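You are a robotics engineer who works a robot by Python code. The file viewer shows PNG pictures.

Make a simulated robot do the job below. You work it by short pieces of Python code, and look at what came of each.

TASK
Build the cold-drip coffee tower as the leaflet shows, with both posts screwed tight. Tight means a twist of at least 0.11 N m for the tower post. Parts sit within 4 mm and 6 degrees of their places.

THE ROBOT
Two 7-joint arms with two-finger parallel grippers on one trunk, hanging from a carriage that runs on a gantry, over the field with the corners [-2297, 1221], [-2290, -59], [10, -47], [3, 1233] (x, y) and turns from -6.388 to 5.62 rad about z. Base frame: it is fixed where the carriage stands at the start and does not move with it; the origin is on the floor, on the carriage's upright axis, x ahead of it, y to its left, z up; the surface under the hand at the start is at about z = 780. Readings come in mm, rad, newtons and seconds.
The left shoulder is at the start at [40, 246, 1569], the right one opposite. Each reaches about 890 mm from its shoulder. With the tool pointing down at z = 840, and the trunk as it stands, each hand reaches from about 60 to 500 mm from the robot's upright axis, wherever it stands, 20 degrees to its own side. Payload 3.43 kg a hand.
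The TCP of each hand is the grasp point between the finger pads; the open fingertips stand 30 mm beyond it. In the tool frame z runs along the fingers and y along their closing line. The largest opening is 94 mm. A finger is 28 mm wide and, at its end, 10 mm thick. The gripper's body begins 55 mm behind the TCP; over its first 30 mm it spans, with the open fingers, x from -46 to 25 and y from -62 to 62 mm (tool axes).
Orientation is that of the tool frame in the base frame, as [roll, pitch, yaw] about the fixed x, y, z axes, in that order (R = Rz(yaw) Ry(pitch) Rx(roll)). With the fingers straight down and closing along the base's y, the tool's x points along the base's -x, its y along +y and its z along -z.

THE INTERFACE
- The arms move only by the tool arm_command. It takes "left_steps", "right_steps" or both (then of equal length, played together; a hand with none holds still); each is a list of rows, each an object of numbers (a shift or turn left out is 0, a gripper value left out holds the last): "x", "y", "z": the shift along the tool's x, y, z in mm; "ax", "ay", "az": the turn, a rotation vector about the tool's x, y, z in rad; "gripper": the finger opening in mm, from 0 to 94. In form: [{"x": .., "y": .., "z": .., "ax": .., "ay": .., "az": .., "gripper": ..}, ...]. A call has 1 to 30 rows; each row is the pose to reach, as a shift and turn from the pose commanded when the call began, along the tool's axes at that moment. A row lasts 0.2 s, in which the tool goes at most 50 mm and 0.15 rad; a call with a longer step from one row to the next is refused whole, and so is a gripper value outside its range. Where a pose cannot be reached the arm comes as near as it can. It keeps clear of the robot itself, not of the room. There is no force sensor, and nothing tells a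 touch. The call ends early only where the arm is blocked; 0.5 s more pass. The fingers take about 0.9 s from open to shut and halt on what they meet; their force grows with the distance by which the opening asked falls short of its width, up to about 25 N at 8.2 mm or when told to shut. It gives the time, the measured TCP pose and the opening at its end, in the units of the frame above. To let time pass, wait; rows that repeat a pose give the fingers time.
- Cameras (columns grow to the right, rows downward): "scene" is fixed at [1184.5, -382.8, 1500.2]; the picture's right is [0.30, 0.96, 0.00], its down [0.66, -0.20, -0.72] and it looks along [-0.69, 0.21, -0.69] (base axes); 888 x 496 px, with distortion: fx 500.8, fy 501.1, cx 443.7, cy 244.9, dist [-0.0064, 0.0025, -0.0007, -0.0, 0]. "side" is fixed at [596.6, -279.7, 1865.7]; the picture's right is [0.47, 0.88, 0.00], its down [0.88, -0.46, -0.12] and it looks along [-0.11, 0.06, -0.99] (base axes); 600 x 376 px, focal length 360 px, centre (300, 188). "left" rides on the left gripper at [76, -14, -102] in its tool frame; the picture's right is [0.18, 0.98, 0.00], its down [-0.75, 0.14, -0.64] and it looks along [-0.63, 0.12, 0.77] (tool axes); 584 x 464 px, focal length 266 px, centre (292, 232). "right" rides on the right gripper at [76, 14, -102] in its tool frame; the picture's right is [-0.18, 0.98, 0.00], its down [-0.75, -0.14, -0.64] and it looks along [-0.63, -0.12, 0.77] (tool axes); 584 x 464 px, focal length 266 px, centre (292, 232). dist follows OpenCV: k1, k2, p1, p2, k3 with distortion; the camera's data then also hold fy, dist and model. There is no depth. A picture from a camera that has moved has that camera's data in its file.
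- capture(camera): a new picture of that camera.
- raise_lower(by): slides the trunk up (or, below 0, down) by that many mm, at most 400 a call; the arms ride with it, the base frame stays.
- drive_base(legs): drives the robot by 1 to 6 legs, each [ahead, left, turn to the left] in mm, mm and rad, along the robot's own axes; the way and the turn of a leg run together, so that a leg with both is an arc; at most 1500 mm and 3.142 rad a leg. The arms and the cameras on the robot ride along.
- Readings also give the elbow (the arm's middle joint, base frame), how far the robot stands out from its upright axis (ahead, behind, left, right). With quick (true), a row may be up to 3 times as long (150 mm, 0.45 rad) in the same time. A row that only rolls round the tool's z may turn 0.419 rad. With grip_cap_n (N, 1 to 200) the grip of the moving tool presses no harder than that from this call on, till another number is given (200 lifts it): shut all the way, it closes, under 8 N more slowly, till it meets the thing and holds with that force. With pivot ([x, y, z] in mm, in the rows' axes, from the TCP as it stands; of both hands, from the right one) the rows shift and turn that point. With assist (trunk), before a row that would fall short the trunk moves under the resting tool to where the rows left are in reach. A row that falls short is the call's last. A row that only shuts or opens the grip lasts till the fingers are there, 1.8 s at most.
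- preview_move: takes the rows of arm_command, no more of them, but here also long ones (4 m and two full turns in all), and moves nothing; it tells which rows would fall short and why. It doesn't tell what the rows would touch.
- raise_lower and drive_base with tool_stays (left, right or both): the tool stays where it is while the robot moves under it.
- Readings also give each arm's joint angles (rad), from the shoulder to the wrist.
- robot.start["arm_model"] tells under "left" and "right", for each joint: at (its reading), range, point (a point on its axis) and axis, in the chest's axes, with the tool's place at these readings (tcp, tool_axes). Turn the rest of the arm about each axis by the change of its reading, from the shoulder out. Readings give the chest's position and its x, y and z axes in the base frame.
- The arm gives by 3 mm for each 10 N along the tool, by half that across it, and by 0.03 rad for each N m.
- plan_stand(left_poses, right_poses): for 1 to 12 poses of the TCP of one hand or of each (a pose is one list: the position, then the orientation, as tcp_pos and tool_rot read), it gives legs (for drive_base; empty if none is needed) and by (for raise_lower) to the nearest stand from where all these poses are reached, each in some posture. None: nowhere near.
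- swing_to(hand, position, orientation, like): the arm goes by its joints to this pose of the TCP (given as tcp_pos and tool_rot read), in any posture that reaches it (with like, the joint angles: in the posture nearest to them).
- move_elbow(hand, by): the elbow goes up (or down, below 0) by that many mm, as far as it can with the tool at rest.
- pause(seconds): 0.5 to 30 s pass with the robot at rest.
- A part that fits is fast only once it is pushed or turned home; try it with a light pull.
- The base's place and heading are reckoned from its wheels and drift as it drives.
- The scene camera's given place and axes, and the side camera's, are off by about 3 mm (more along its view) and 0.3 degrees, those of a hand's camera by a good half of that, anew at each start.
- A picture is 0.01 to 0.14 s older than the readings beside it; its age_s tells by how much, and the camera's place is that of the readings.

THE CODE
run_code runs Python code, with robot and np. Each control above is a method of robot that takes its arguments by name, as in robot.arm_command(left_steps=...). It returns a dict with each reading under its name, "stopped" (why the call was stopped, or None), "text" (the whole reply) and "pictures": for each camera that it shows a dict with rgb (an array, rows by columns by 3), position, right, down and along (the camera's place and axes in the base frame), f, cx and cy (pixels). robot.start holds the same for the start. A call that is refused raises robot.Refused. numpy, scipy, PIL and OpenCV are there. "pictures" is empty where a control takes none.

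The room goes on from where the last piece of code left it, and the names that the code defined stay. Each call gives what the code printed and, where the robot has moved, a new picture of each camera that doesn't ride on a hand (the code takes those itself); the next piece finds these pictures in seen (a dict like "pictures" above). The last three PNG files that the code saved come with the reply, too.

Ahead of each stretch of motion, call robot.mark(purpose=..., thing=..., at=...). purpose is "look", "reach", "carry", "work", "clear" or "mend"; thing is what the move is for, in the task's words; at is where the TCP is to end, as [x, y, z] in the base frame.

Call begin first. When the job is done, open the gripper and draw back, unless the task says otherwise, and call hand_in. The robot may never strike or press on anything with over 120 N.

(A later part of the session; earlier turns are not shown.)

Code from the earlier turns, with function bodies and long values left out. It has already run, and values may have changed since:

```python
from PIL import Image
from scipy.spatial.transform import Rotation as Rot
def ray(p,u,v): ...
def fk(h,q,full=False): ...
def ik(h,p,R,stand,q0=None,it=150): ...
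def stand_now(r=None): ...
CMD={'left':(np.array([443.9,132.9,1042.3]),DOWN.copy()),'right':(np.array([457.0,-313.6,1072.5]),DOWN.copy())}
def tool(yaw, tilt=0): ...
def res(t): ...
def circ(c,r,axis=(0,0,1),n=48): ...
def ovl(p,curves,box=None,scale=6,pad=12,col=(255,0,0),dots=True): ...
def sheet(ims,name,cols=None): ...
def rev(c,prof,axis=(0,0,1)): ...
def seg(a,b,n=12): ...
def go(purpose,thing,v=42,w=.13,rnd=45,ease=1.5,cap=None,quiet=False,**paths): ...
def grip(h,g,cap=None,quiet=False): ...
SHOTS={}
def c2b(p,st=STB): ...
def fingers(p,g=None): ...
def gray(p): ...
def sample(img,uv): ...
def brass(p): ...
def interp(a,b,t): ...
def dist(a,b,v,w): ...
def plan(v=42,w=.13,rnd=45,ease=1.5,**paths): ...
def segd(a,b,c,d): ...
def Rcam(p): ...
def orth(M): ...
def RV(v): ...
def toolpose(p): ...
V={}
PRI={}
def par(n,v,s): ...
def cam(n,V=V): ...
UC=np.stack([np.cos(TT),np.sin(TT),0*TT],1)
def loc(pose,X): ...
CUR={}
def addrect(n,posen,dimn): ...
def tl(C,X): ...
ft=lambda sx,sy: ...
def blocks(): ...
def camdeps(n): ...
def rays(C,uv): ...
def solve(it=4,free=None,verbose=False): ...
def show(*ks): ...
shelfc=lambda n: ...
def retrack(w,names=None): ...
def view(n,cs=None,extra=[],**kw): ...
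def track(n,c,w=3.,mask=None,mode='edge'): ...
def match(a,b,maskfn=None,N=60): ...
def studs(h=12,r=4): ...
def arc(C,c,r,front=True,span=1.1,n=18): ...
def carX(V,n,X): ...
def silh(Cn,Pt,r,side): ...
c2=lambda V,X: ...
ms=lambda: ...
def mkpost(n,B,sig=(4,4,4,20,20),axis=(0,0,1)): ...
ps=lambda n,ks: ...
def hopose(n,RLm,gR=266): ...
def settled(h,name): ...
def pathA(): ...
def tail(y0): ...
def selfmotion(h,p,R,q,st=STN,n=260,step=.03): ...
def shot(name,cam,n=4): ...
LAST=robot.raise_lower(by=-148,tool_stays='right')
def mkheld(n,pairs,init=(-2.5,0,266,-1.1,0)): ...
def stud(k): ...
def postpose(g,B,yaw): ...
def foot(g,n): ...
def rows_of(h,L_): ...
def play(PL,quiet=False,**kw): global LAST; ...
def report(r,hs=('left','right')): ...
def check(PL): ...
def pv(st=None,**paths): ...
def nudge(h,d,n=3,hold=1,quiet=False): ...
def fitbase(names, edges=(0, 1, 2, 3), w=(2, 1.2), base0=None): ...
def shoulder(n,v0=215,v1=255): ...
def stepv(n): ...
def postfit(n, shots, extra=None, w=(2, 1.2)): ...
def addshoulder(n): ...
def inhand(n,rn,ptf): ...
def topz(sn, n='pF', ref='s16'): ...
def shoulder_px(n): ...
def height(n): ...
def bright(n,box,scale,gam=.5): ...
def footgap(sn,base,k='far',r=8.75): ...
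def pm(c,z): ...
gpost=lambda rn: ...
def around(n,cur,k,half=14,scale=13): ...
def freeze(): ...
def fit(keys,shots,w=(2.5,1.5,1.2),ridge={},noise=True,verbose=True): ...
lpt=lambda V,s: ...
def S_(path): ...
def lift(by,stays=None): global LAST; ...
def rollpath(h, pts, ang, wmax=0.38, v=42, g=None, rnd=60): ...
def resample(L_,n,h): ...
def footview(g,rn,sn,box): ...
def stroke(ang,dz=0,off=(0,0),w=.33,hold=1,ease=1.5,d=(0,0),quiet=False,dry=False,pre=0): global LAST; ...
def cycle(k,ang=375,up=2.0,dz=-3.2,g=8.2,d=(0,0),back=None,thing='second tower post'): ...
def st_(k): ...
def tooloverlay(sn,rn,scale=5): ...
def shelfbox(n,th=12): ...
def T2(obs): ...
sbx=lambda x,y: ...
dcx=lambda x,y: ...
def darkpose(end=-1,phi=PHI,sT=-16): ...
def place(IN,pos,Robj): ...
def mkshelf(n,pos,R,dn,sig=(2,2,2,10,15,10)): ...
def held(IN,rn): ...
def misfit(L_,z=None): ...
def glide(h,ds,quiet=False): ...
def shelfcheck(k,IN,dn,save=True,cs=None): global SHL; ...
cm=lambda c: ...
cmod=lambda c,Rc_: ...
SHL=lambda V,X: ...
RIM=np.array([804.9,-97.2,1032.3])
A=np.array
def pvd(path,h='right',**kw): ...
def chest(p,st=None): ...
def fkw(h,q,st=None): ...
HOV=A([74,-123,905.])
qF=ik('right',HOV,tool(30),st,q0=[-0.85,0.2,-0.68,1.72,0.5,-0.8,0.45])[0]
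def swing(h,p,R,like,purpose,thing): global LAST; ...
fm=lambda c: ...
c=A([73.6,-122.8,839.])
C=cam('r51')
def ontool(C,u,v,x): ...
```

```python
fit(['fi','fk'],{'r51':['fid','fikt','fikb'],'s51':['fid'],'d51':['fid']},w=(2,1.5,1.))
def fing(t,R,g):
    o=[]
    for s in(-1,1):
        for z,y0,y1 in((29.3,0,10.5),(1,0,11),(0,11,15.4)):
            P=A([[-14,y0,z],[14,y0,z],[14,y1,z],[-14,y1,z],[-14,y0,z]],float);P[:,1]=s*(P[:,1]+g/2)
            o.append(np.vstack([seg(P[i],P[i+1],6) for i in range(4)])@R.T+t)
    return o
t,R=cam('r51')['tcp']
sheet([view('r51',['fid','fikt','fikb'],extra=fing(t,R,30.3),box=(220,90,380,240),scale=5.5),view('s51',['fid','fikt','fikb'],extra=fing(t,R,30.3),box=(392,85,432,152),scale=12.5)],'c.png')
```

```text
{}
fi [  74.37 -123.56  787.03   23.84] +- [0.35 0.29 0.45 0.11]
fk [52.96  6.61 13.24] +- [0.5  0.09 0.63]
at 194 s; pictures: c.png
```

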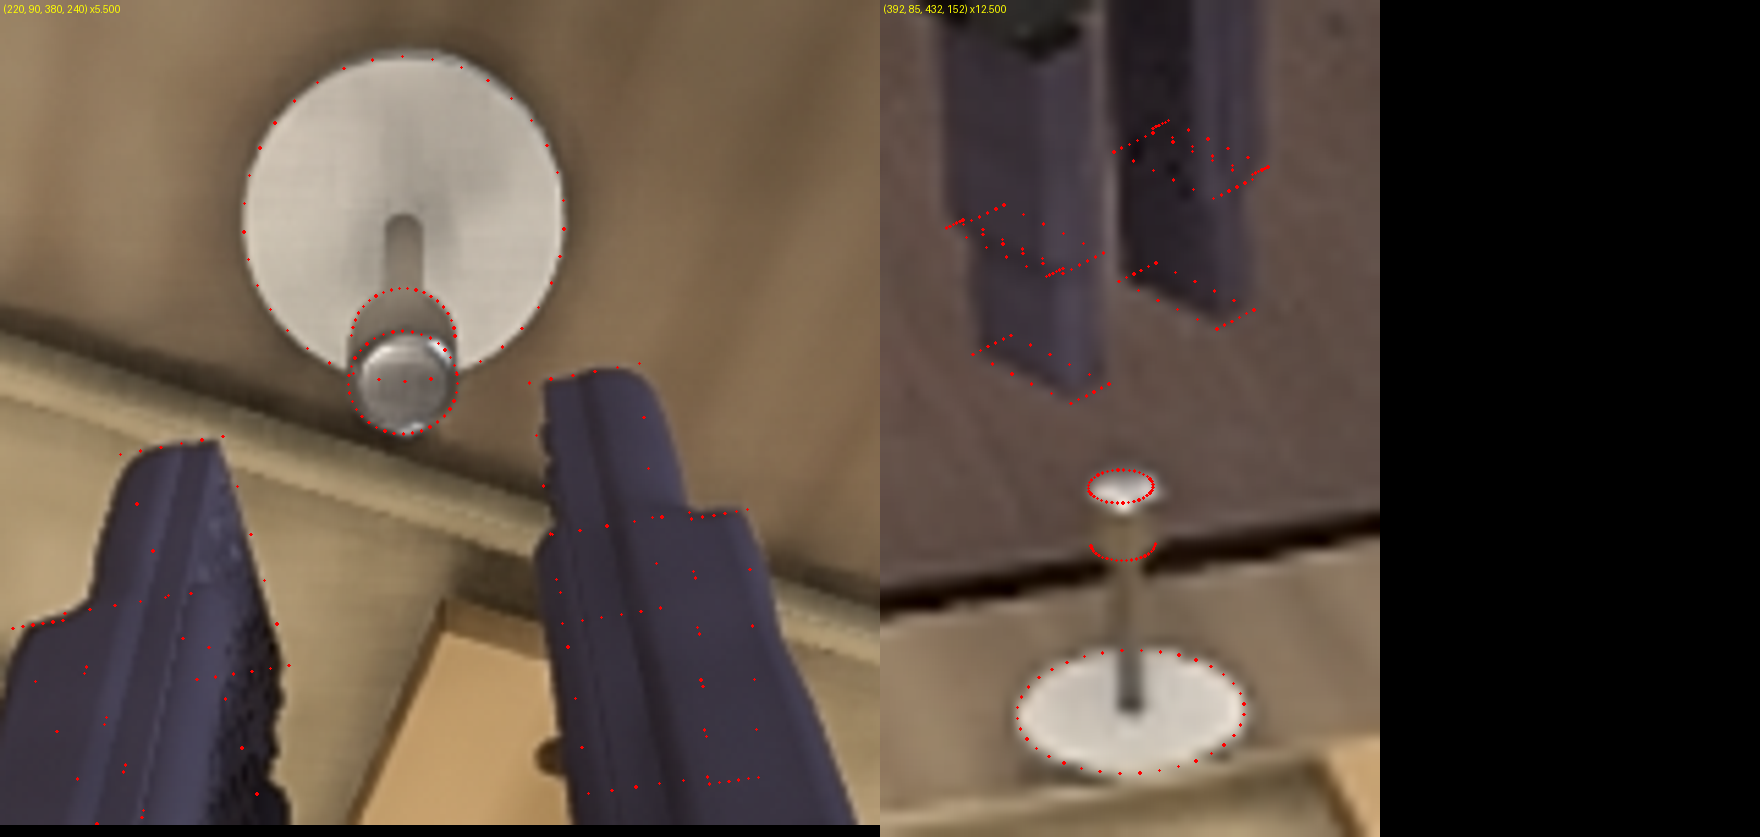

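```python
go('reach','filter',v=14,right=[(A([73.6,-123.0,860.0]),tool(30),30)])
t,R=settled('right','r52');print('tips centre',cam('r52')['tcp'][0]+cam('r52')['tcp'][1]@A([0,0,29.3]))
sheet([view('r52',['fid','fikt','fikb'],box=(220,90,380,240),scale=5.5)],'c.png')
```

```text
right tcp [  73.8 -122.9  859.2] err [ 0.2  0.1 -0.8] rot [-4.  2.  1.] grip 30.3 q [-0.81  0.12 -0.61  1.54  0.48 -0.73  0.51] chest 1569.1 t 195.6
r52 tcp [  74.01 -122.22  859.69] err [ 0.41  0.78 -0.31] rot [-3.59  1.68  1.52]
tips centre [  73.96 -122.33  830.39]
at 196 s; pictures: scene, side, c.png
```

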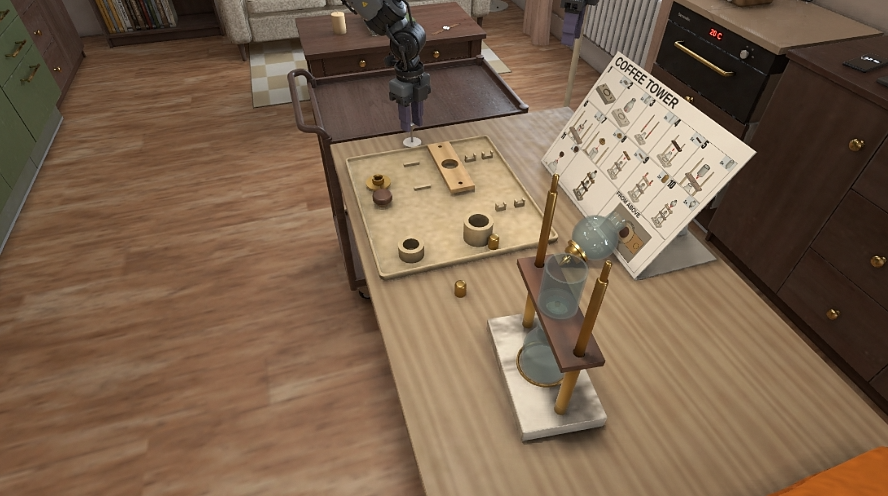

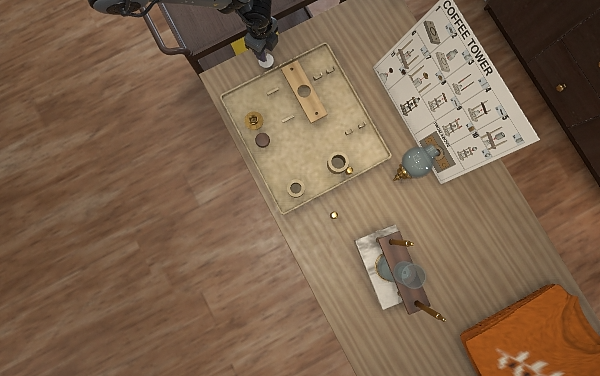

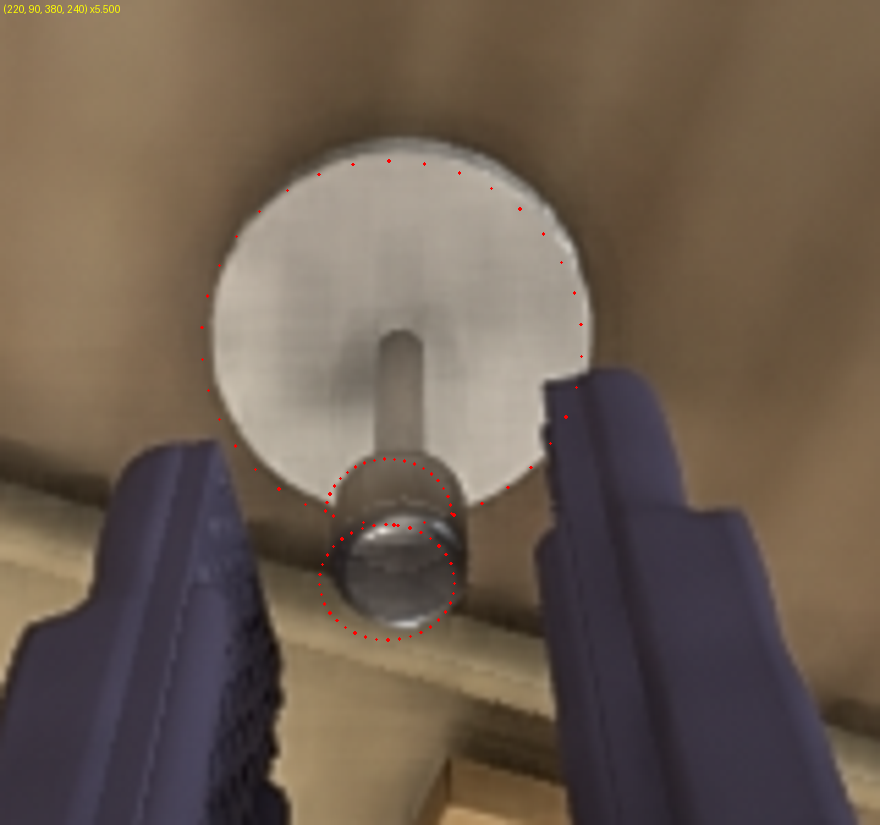

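```python
CUR['fidn']=(lambda V,C:arc(C,V['fi'][:3],V['fi'][3],True,1.9,30),['fi'])
if 'nr52' not in V: par('nr52',np.zeros(6),[1,1,1,.5,.5,.5])
fit(['fi','fk'],{'r51':['fid','fikb'],'r52':['fidn','fikb'],'s51':['fid'],'d51':['fid']},w=(2.5,1.5,1.))
t,R=cam('r52')['tcp'];print(V['nr52'],'knob top in tool',R.T@(V['fi'][:3]+[0,0,V['fk'][0]]-t),'disc',R.T@(V['fi'][:3]-t))
sheet([view('r52',['fid','fikt','fikb'],box=(220,90,380,240),scale=5.5)],'c.png')
```

```text
{}
fi [  74.22 -123.47  786.86   23.84] +- [0.32 0.28 0.43 0.1 ]
fk [53.1   6.76 12.9 ] +- [3.54 0.12 3.54]
[ 1.14 -0.82  0.48 -0.04 -0.02  0.  ] knob top in tool [ 0.96  0.14 20.22] disc [ 0.78  0.26 73.32]
at 196 s; pictures: c.png
```

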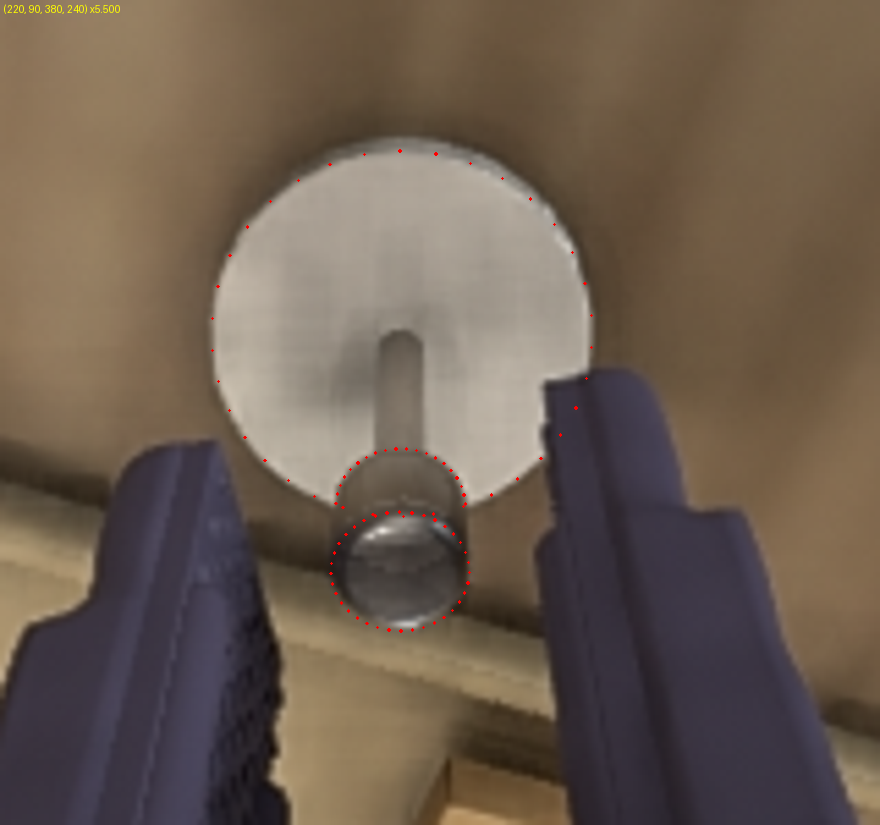

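```python
p0,R0=CMD['right']
play({'right':[(p0+R0@A([0.9,0,0]),R0,30.),(p0+R0@A([0.9,0,0]),R0,0.)]})
t,R=settled('right','r53')
sheet([view('r53',['fid','fikt','fikb'],box=(220,90,380,240),scale=5.5)],'c.png')
def simq(PL,h='right',q=None):
    q=A(LAST[h+'_joint angles']) if q is None else q;st=stand_now();out=[]
    prev=CMD[h]
    for p,R,g in PL[h]:
        q,e1,e2,pts=ik(h,p,R,st,q0=q);out.append((p,q.copy(),fk(h,q,True)[2][3],e1))
    return out
path=[(A([78,-125,935.]),tool(30)),(A([450,-190,985.]),tool(30)),(A([770,-205,1125.]),tool(30)),(A([803,-112,1126.]),tool(30)),(A([804.9,-97.2,1117.]),tool(30))]
PL=plan(v=45,rnd=60,right=path);print(check(PL))
for p,q,e,e1 in simq(PL)[::2]:print(p.round(),q,e.round(),round(e1,1))
print(res(pv(None,right=[x[:2] for x in PL['right']][-29:]+[(A([845,-30,1120.]),tool(160))])))
```

```text
right tcp [  73.4 -122.8  859.4] err [ 0.58  0.65 -0.6 ] rot [-4.  2.  1.] grip 12.4 q [-0.81  0.12 -0.61  1.54  0.48 -0.73  0.51] chest 1569.1 t 196.7
r53 tcp [  73.76 -122.74  859.6 ] err [ 0.94  0.71 -0.4 ] rot [-4.53  2.4   2.36]
(22, 'every row is in reach')
[  74. -124.  874.] [-0.83  0.13 -0.62  1.6   0.51 -0.75  0.49] [-193. -274. -246.] 0.0
[ 116. -132.  939.] [-0.93  0.25 -0.59  1.9   0.55 -0.9   0.43] [-212. -313. -218.] 0.0
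[ 201. -146.  951.] [-0.97  0.3  -0.3   2.01  0.17 -1.    0.6 ] [-213. -336. -209.] 0.0
[ 285. -161.  963.] [-0.93  0.2   0.08  2.03 -0.38 -1.06  0.77] [-208. -315. -223.] 0.0
[ 369. -176.  974.] [-0.73  0.1   0.44  1.95 -0.93 -1.12  0.92] [-164. -292. -269.] 0.1
[ 453. -188.  990.] [-0.47  0.13  0.68  1.79 -1.37 -1.17  1.09] [ -91. -310. -308.] 0.0
[ 533. -194. 1021.] [-0.46  0.63  0.42  1.68 -1.41 -0.83  1.51] [ -54. -456. -251.] 0.0
[ 612. -198. 1056.] [-0.34  0.91  0.27  1.53 -1.39 -0.61  1.59] [   1. -519. -199.] 0.0
[ 691. -201. 1090.] [-0.07  1.04  0.11  1.26 -1.43 -0.51  1.5 ] [  60. -541. -169.] 0.0
[ 768. -187. 1122.] [ 0.46  1.08 -0.31  0.86 -1.42 -0.45  1.34] [ 141. -541. -136.] 0.0
[ 803. -110. 1123.] [ 0.87  0.88 -0.48  0.46 -1.36 -0.62  1.16] [ 231. -499. -125.] 0.0
ok
at 197 s; pictures: scene, side, c.png
```

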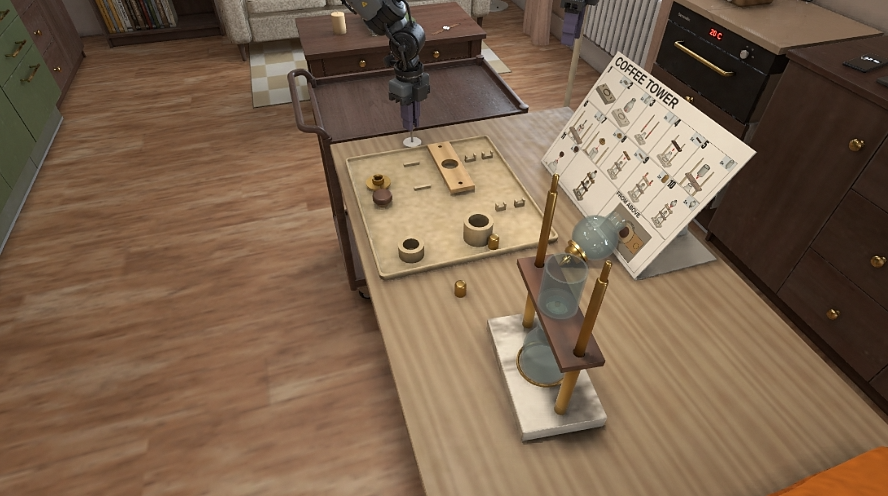

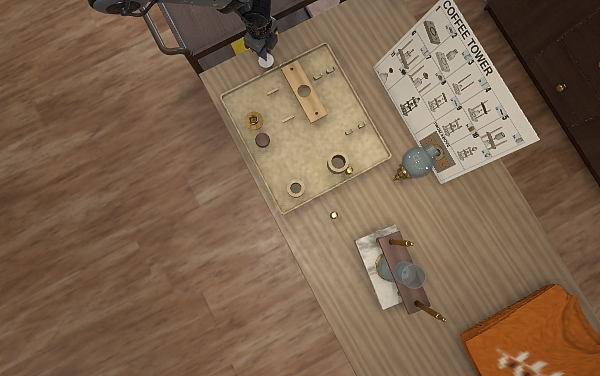

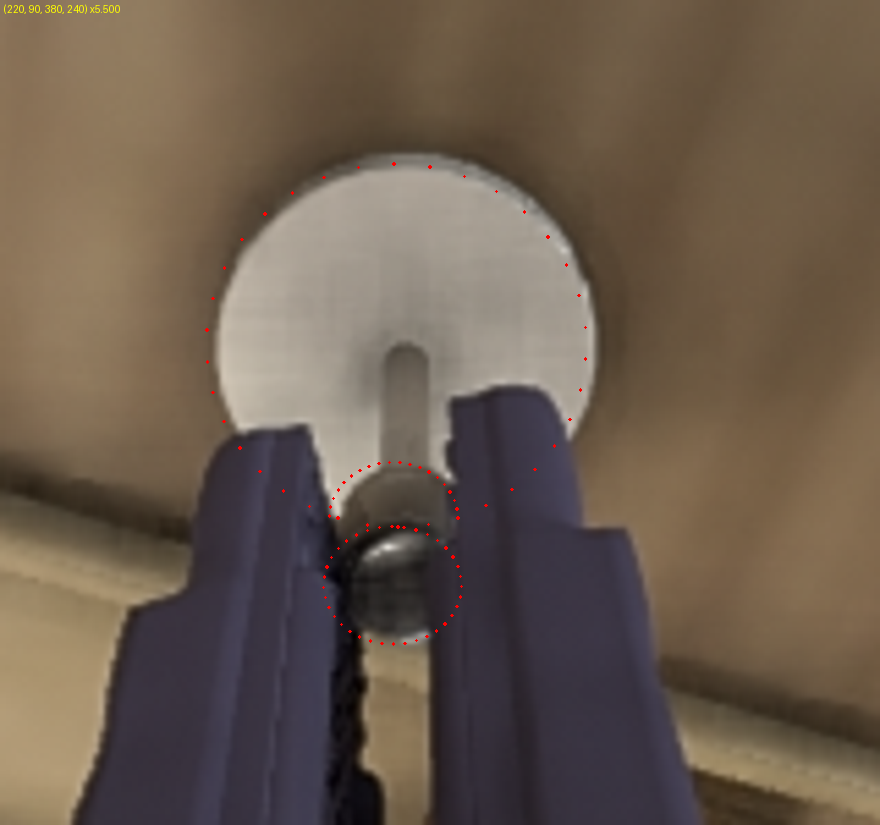

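```python
st=stand_now()
qa=ik('right',(78,-125,930),tool(30),st,q0=LAST['right_joint angles'])[0]
PRE=A([790,-190,1128.])
qb,e1,e2,_=ik('right',PRE,tool(30),st,q0=[0.45,0.45,0.4,1.15,0,-1.6,-0.4]);print(qa,qb,e1)
for u in np.linspace(0,1,13):
    p,R,pts=fkw('right',qa+(qb-qa)*u);print(p.round(),(p+R@A([0,0,77])).round(),R[:,2].round(2),pts[3].round())
print(res(pv(None,right=[x[:2] for x in PL['right']])))
```

```text
[-0.92  0.2  -0.68  1.81  0.65 -0.84  0.39] [ 0.39  0.43  0.8   1.13 -0.03 -1.7  -0.53] 0.07297989992501419
[  78. -125.  930.] [  78. -125.  853.] [ 0. -0. -1.] [-212. -293. -224.]
[ 164. -123.  901.] [ 171. -128.  824.] [ 0.08 -0.06 -0.99] [-183. -302. -251.]
[ 254. -122.  885.] [ 266. -131.  809.] [ 0.16 -0.12 -0.98] [-152. -312. -273.]
[ 342. -123.  882.] [ 359. -136.  808.] [ 0.21 -0.17 -0.96] [-119. -322. -291.]
[ 427. -126.  892.] [ 446. -143.  819.] [ 0.25 -0.23 -0.94] [ -84. -332. -305.]
[ 505. -131.  911.] [ 526. -152.  840.] [ 0.26 -0.28 -0.92] [ -49. -342. -314.]
[ 575. -139.  938.] [ 595. -163.  868.] [ 0.26 -0.31 -0.92] [ -14. -352. -319.]
[ 634. -150.  970.] [ 652. -174.  899.] [ 0.23 -0.32 -0.92] [  21. -362. -319.]
[ 683. -161. 1004.] [ 698. -185.  932.] [ 0.19 -0.31 -0.93] [  55. -372. -316.]
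[ 722. -172. 1038.] [ 734. -194.  964.] [ 0.15 -0.28 -0.95] [  88. -381. -309.]
[ 752. -182. 1070.] [ 759. -198.  995.] [ 0.09 -0.21 -0.97] [ 118. -390. -298.]
[ 774. -188. 1100.] [ 778. -197. 1024.] [ 0.04 -0.12 -0.99] [ 147. -399. -284.]
[ 790. -190. 1128.] [ 790. -190. 1051.] [ 0. -0. -1.] [ 173. -408. -268.]
ok
at 197 s; pictures: scene, side
```

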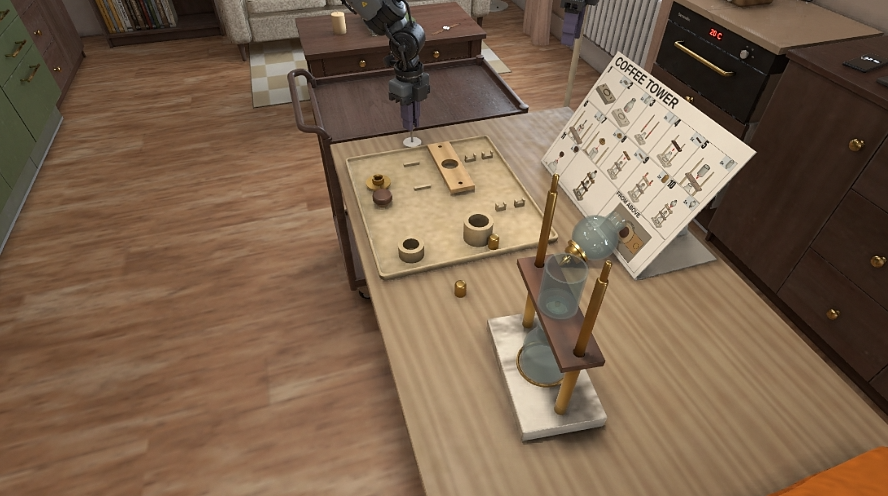

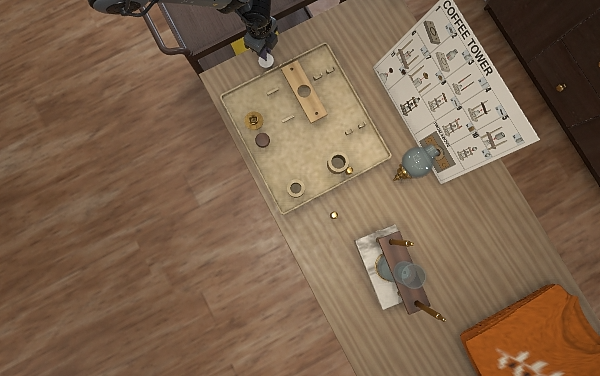

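```python
go('carry','filter',v=42,rnd=60,right=[(A([80,-126,935.]),tool(30)),(A([450,-200,965.]),tool(30)),(A([770,-210,1125.]),tool(30)),(A([803,-112,1126.]),tool(30)),(A([804.9,-97.2,1118.]),tool(30))])
t,R=settled('right','r54');shot('s54','scene');shot('d54','side')
FIN=(A([0,0.3,73.3]),np.diag([-1.,1,-1]))
c,Rc_=held(FIN,'r54');print('disc top',c,Rc_[:,2])
fmod=lambda c,Rc_:rev(c,[(0,23.84),(-4,23.84),(40,6.8),(53,6.8)],Rc_[:,2])
sheet([ovl(cam('r54'),fmod(c,Rc_)+[circ(RIM,25),circ(RIM,28.1)],box=(220,80,380,240),scale=5.5),ovl(cam('s54'),fmod(c,Rc_)+[circ(RIM,25),circ(RIM,28.1)],scale=880,pad=14)],'c.png')
```

```text
right tcp [ 806.2  -97.4 1118.6] err [ 1.3 -0.2  0.6] rot [-4.  1.  1.] grip 12.4 q [ 0.92  0.84 -0.51  0.37 -1.31 -0.63  1.11] chest 1570.0 t 201.8
r54 tcp [ 806.46  -97.   1118.61] err [1.56 0.2  0.61] rot [-3.92 -0.18  1.07]
disc top [ 806.32  -97.03 1045.31] [-0.  0.  1.]
at 202 s; pictures: scene, side, c.png
```

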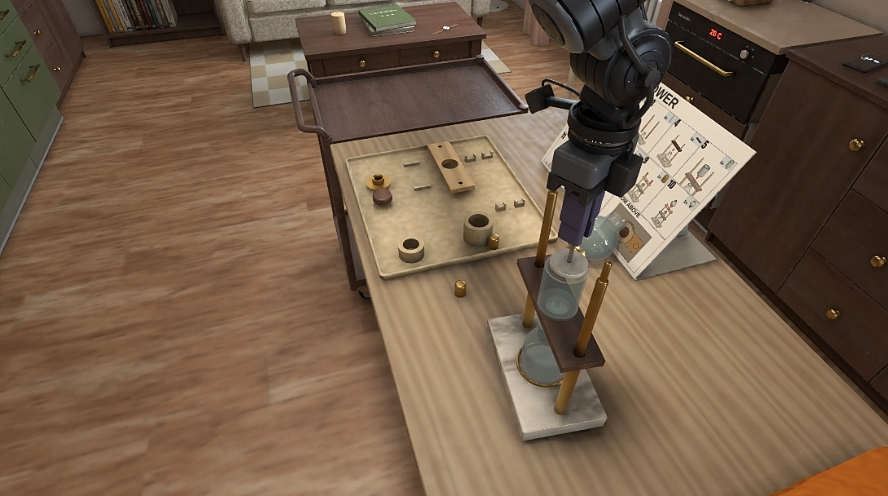

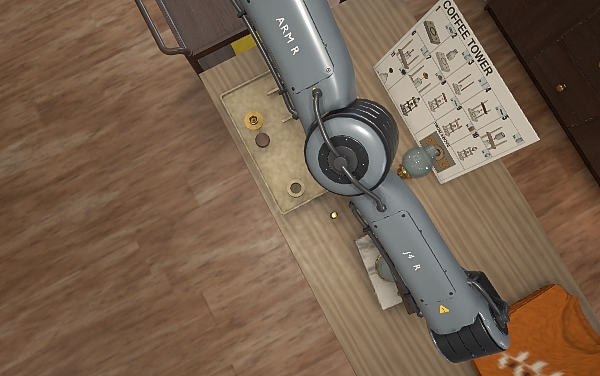

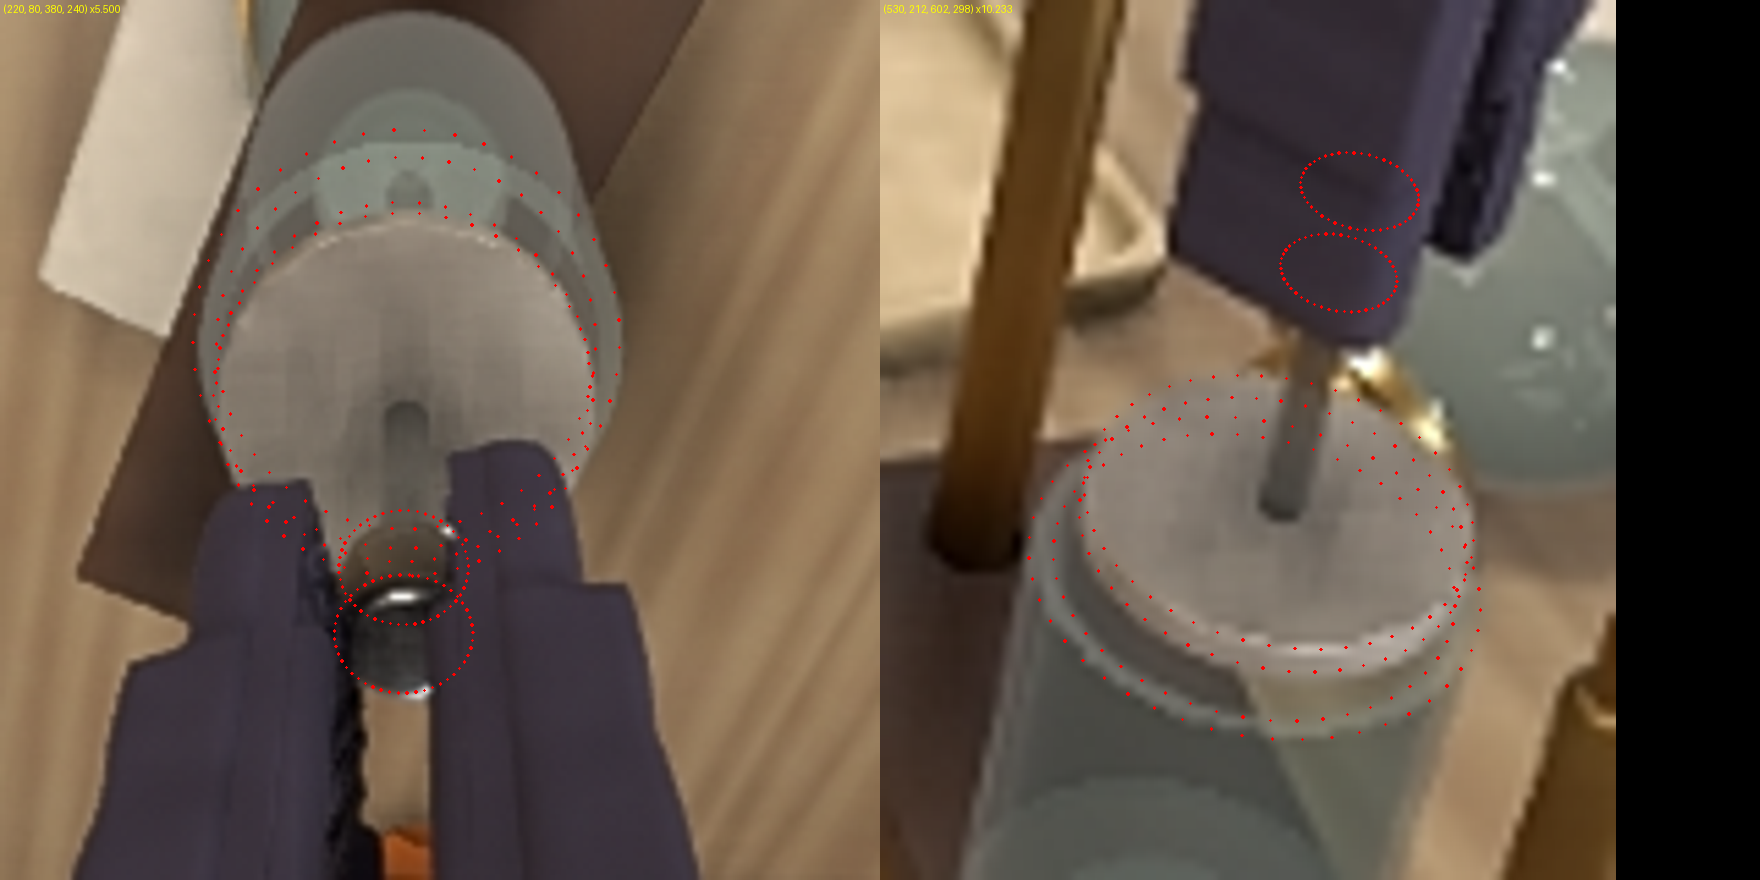

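```python
def mkcy():
    par('cy2',[804.9,-97.2,1032.3,28.1,25.0,74.5],[1,1,1,.1,.2,3])
mkcy()
CUR['cy2n']=(lambda V,C:arc(C,V['cy2'][:3],V['cy2'][3],True,1.9,36),['cy2'])
CUR['cy2ni']=(lambda V,C:arc(C,V['cy2'][:3],V['cy2'][4],True,1.2,24),['cy2'])
def filtcheck(k):
    c,Rc_=held(FIN,'r'+k);par('fi',np.r_[c,23.84],[1.5,1.5,.7,.05])
    if 'nr'+k not in V: par('nr'+k,np.zeros(6),[1,1,1,.5,.5,.5])
    CUR['fidb']=(lambda V,C:arc(C,V['fi'][:3]-[0,0,3.5],V['fi'][3],True,1.3,24),['fi'])
    fit(['fi','cy2'],{'r'+k:['fidn','cy2n','cy2ni'],'s'+k:['fidb','fidf','cy2n','cy2ni','cy2l','cy2r'],'r49':['cy2o']},w=(2.,1.3,1.))
    print('disc - rim',V['fi'][:3]-V['cy2'][:3],V['nr'+k]);t,R=cam('r'+k)['tcp'];print('disc in tool',R.T@(V['fi'][:3]-t))
    sheet([view('r'+k,['fidn','cy2n','cy2ni'],box=(220,80,380,240),scale=5.5),view('s'+k,['fidb','fidf','cy2n','cy2ni'],scale=880,pad=14)],'c.png')
filtcheck('54')
p0,R0=CMD['right'];PL={'right':[(p0+[0,0,-d],R0,0.) for d in np.linspace(5,84,12)]};print(check(PL))
for p,q,e,e1 in simq(PL):print(p.round(),q,e.round(),round(e1,1))
```

```text
{}
fi [ 806.71  -97.24 1044.82   23.88] +- [0.25 0.2  0.32 0.04]
cy2 [ 805.19  -97.28 1033.03   27.99   24.85   74.5 ] +- [0.21 0.17 0.29 0.06 0.1  3.  ]
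disc - rim [ 1.52  0.05 11.78] [-0.37 -0.98  0.2  -0.02  0.02  0.  ]
disc in tool [-1.05  0.59 73.99]
(12, 'every row is in reach')
[ 805.  -97. 1113.] [ 0.92  0.83 -0.51  0.35 -1.3  -0.63  1.1 ] [ 247. -486. -123.] 0.0
[ 805.  -97. 1106.] [ 0.93  0.82 -0.51  0.31 -1.27 -0.62  1.06] [ 251. -483. -124.] 0.0
[ 805.  -97. 1099.] [ 0.94  0.8  -0.51  0.26 -1.23 -0.62  1.02] [ 255. -479. -124.] 0.0
[ 805.  -97. 1091.] [ 0.96  0.78 -0.51  0.2  -1.19 -0.63  0.96] [ 261. -474. -123.] 0.0
[ 805.  -97. 1084.] [ 0.97  0.76 -0.48  0.14 -1.15 -0.65  0.89] [ 267. -469. -121.] 0.0
[ 805.  -97. 1077.] [ 0.98  0.74 -0.42  0.08 -1.09 -0.69  0.81] [ 271. -465. -120.] 0.1
[ 805.  -97. 1070.] [ 0.97  0.73 -0.34  0.06 -1.02 -0.74  0.73] [ 271. -464. -122.] 0.0
[ 805.  -97. 1063.] [ 0.95  0.72 -0.26  0.06 -0.97 -0.79  0.66] [ 269. -464. -127.] 0.0
[ 805.  -97. 1056.] [ 0.93  0.71 -0.19  0.06 -0.91 -0.83  0.59] [ 267. -463. -131.] 0.0
[ 805.  -97. 1048.] [ 0.91  0.7  -0.11  0.06 -0.85 -0.87  0.52] [ 265. -463. -136.] 0.0
[ 805.  -97. 1041.] [ 0.89  0.69 -0.04  0.06 -0.78 -0.9   0.44] [ 263. -461. -141.] 0.0
[ 805.  -97. 1034.] [ 0.87  0.68  0.03  0.07 -0.71 -0.93  0.36] [ 260. -460. -147.] 0.0
at 202 s; pictures: scene, side, c.png
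```

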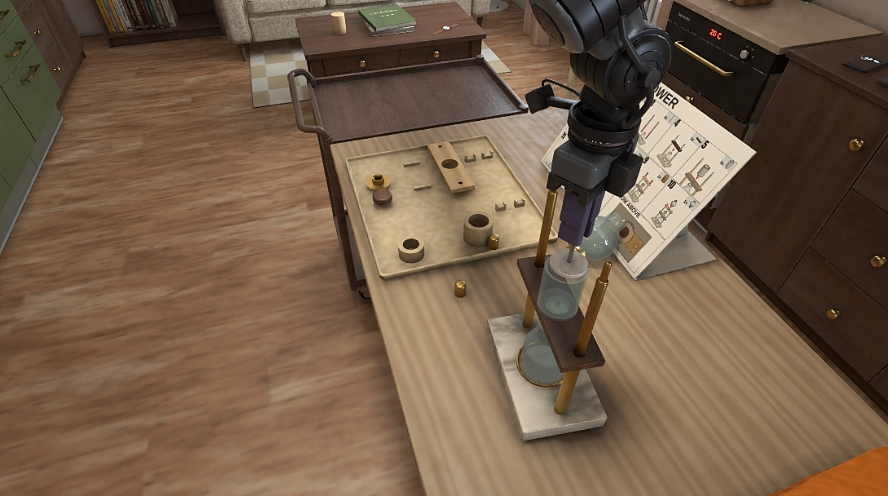

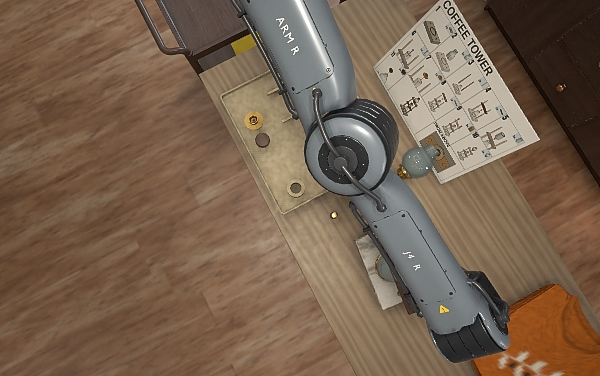

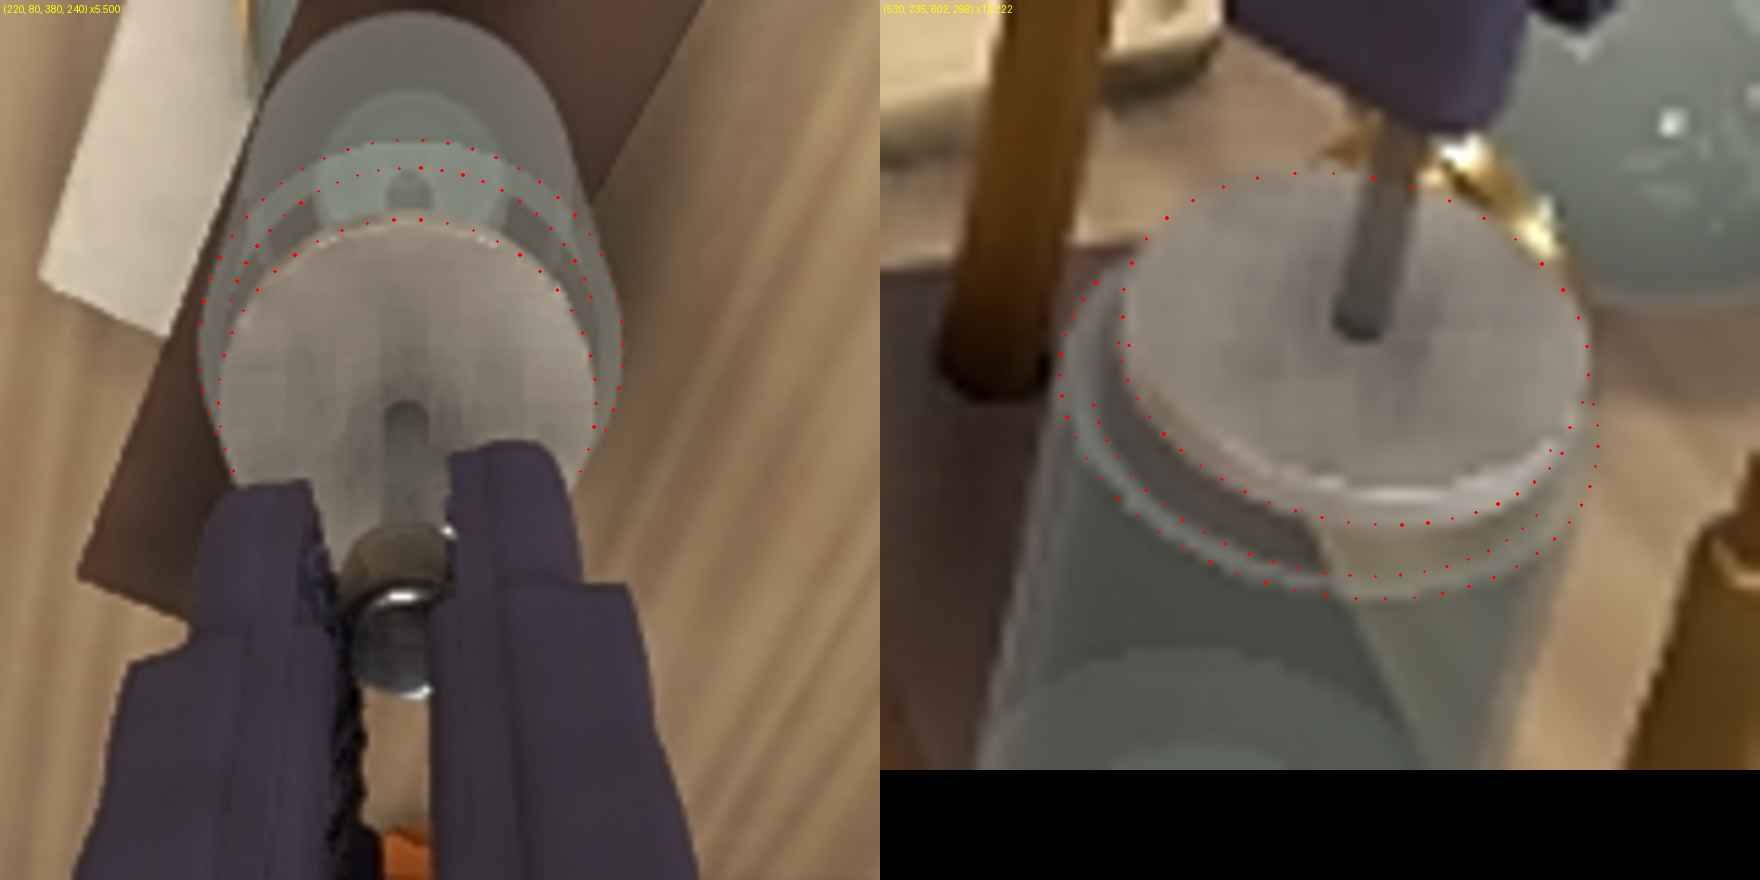

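```python
robot.mark(purpose='carry',thing='filter',at=[804.,-97.,1038.])
glide('right',[(-1.0,0,-2),(-1.6,0,-4),(-1.6,0,-5)])
t,R=settled('right','r55');shot('s55','scene')
FIN=(A([-0.9,0.55,73.7]),FIN[1]);filtcheck('55')
```

```text
right tcp [ 803.2  -98.3 1113.3] err [-0.1 -1.1  0.3] rot [-3.  0.  1.] grip 12.4 q [ 0.9   0.84 -0.51  0.38 -1.31 -0.62  1.11] chest 1570.0 t 202.8
r55 tcp [ 803.9   -98.68 1113.2 ] err [ 0.6  -1.48  0.2 ] rot [-2.86  0.31  0.15]
{'r55:cy2ni': (21, 0.62)}
fi [ 804.33  -98.23 1039.13   23.88] +- [0.25 0.2  0.32 0.04]
cy2 [ 805.3   -97.36 1032.72   28.04   24.44   74.5 ] +- [0.21 0.17 0.3  0.05 0.11 3.  ]
disc - rim [-0.97 -0.87  6.4 ] [-0.51 -0.53  0.34 -0.02  0.02 -0.  ]
disc in tool [-1.44  0.55 74.41]
at 203 s; pictures: scene, side, c.png
```

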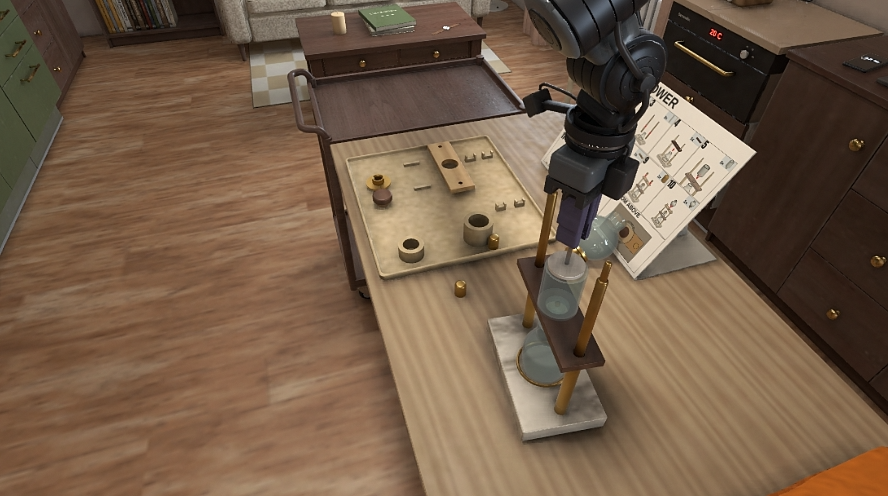

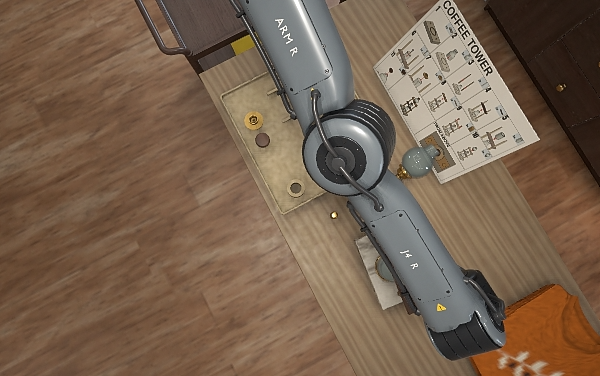

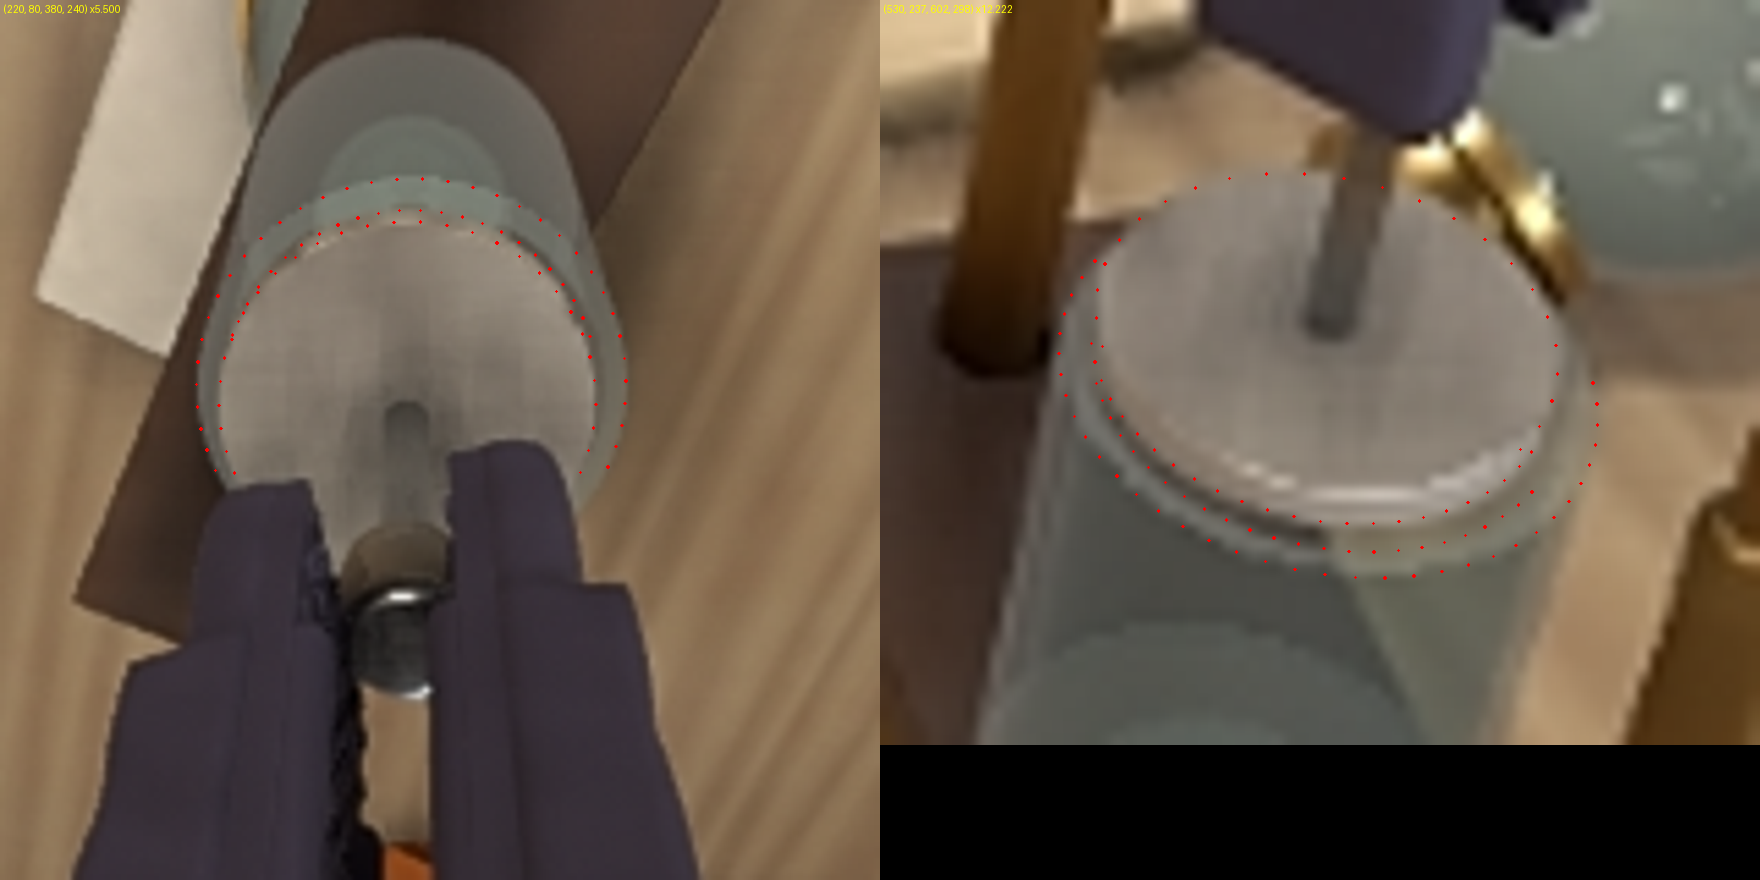

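```python
glide('right',[(0.2,0.3,-0.7),(0.4,0.6,-1.5)])
t,R=settled('right','r56');shot('s56','scene');mkcy();PRI['cy2'][1][4]=.02
filtcheck('56')
```

```text
right tcp [ 803.5  -98.2 1112.8] err [-0.2 -1.6  1.3] rot [-2.  1.  2.] grip 12.4 q [ 0.91  0.84 -0.51  0.36 -1.3  -0.62  1.1 ] chest 1570.0 t 203.4
r56 tcp [ 804.28  -97.74 1112.13] err [ 0.58 -1.14  0.63] rot [-1.98  1.23  1.44]
{'r56:cy2ni': (22, 0.84)}
fi [ 804.54  -96.9  1037.65   23.89] +- [0.24 0.2  0.32 0.04]
cy2 [ 805.32  -97.42 1033.01   28.04   24.99   74.5 ] +- [0.22 0.17 0.29 0.05 0.02 3.  ]
disc - rim [-0.78  0.52  4.65] [-0.59 -0.14  0.08 -0.02  0.02 -0.  ]
disc in tool [-1.38  0.51 74.56]
at 203 s; pictures: scene, side, c.png
```

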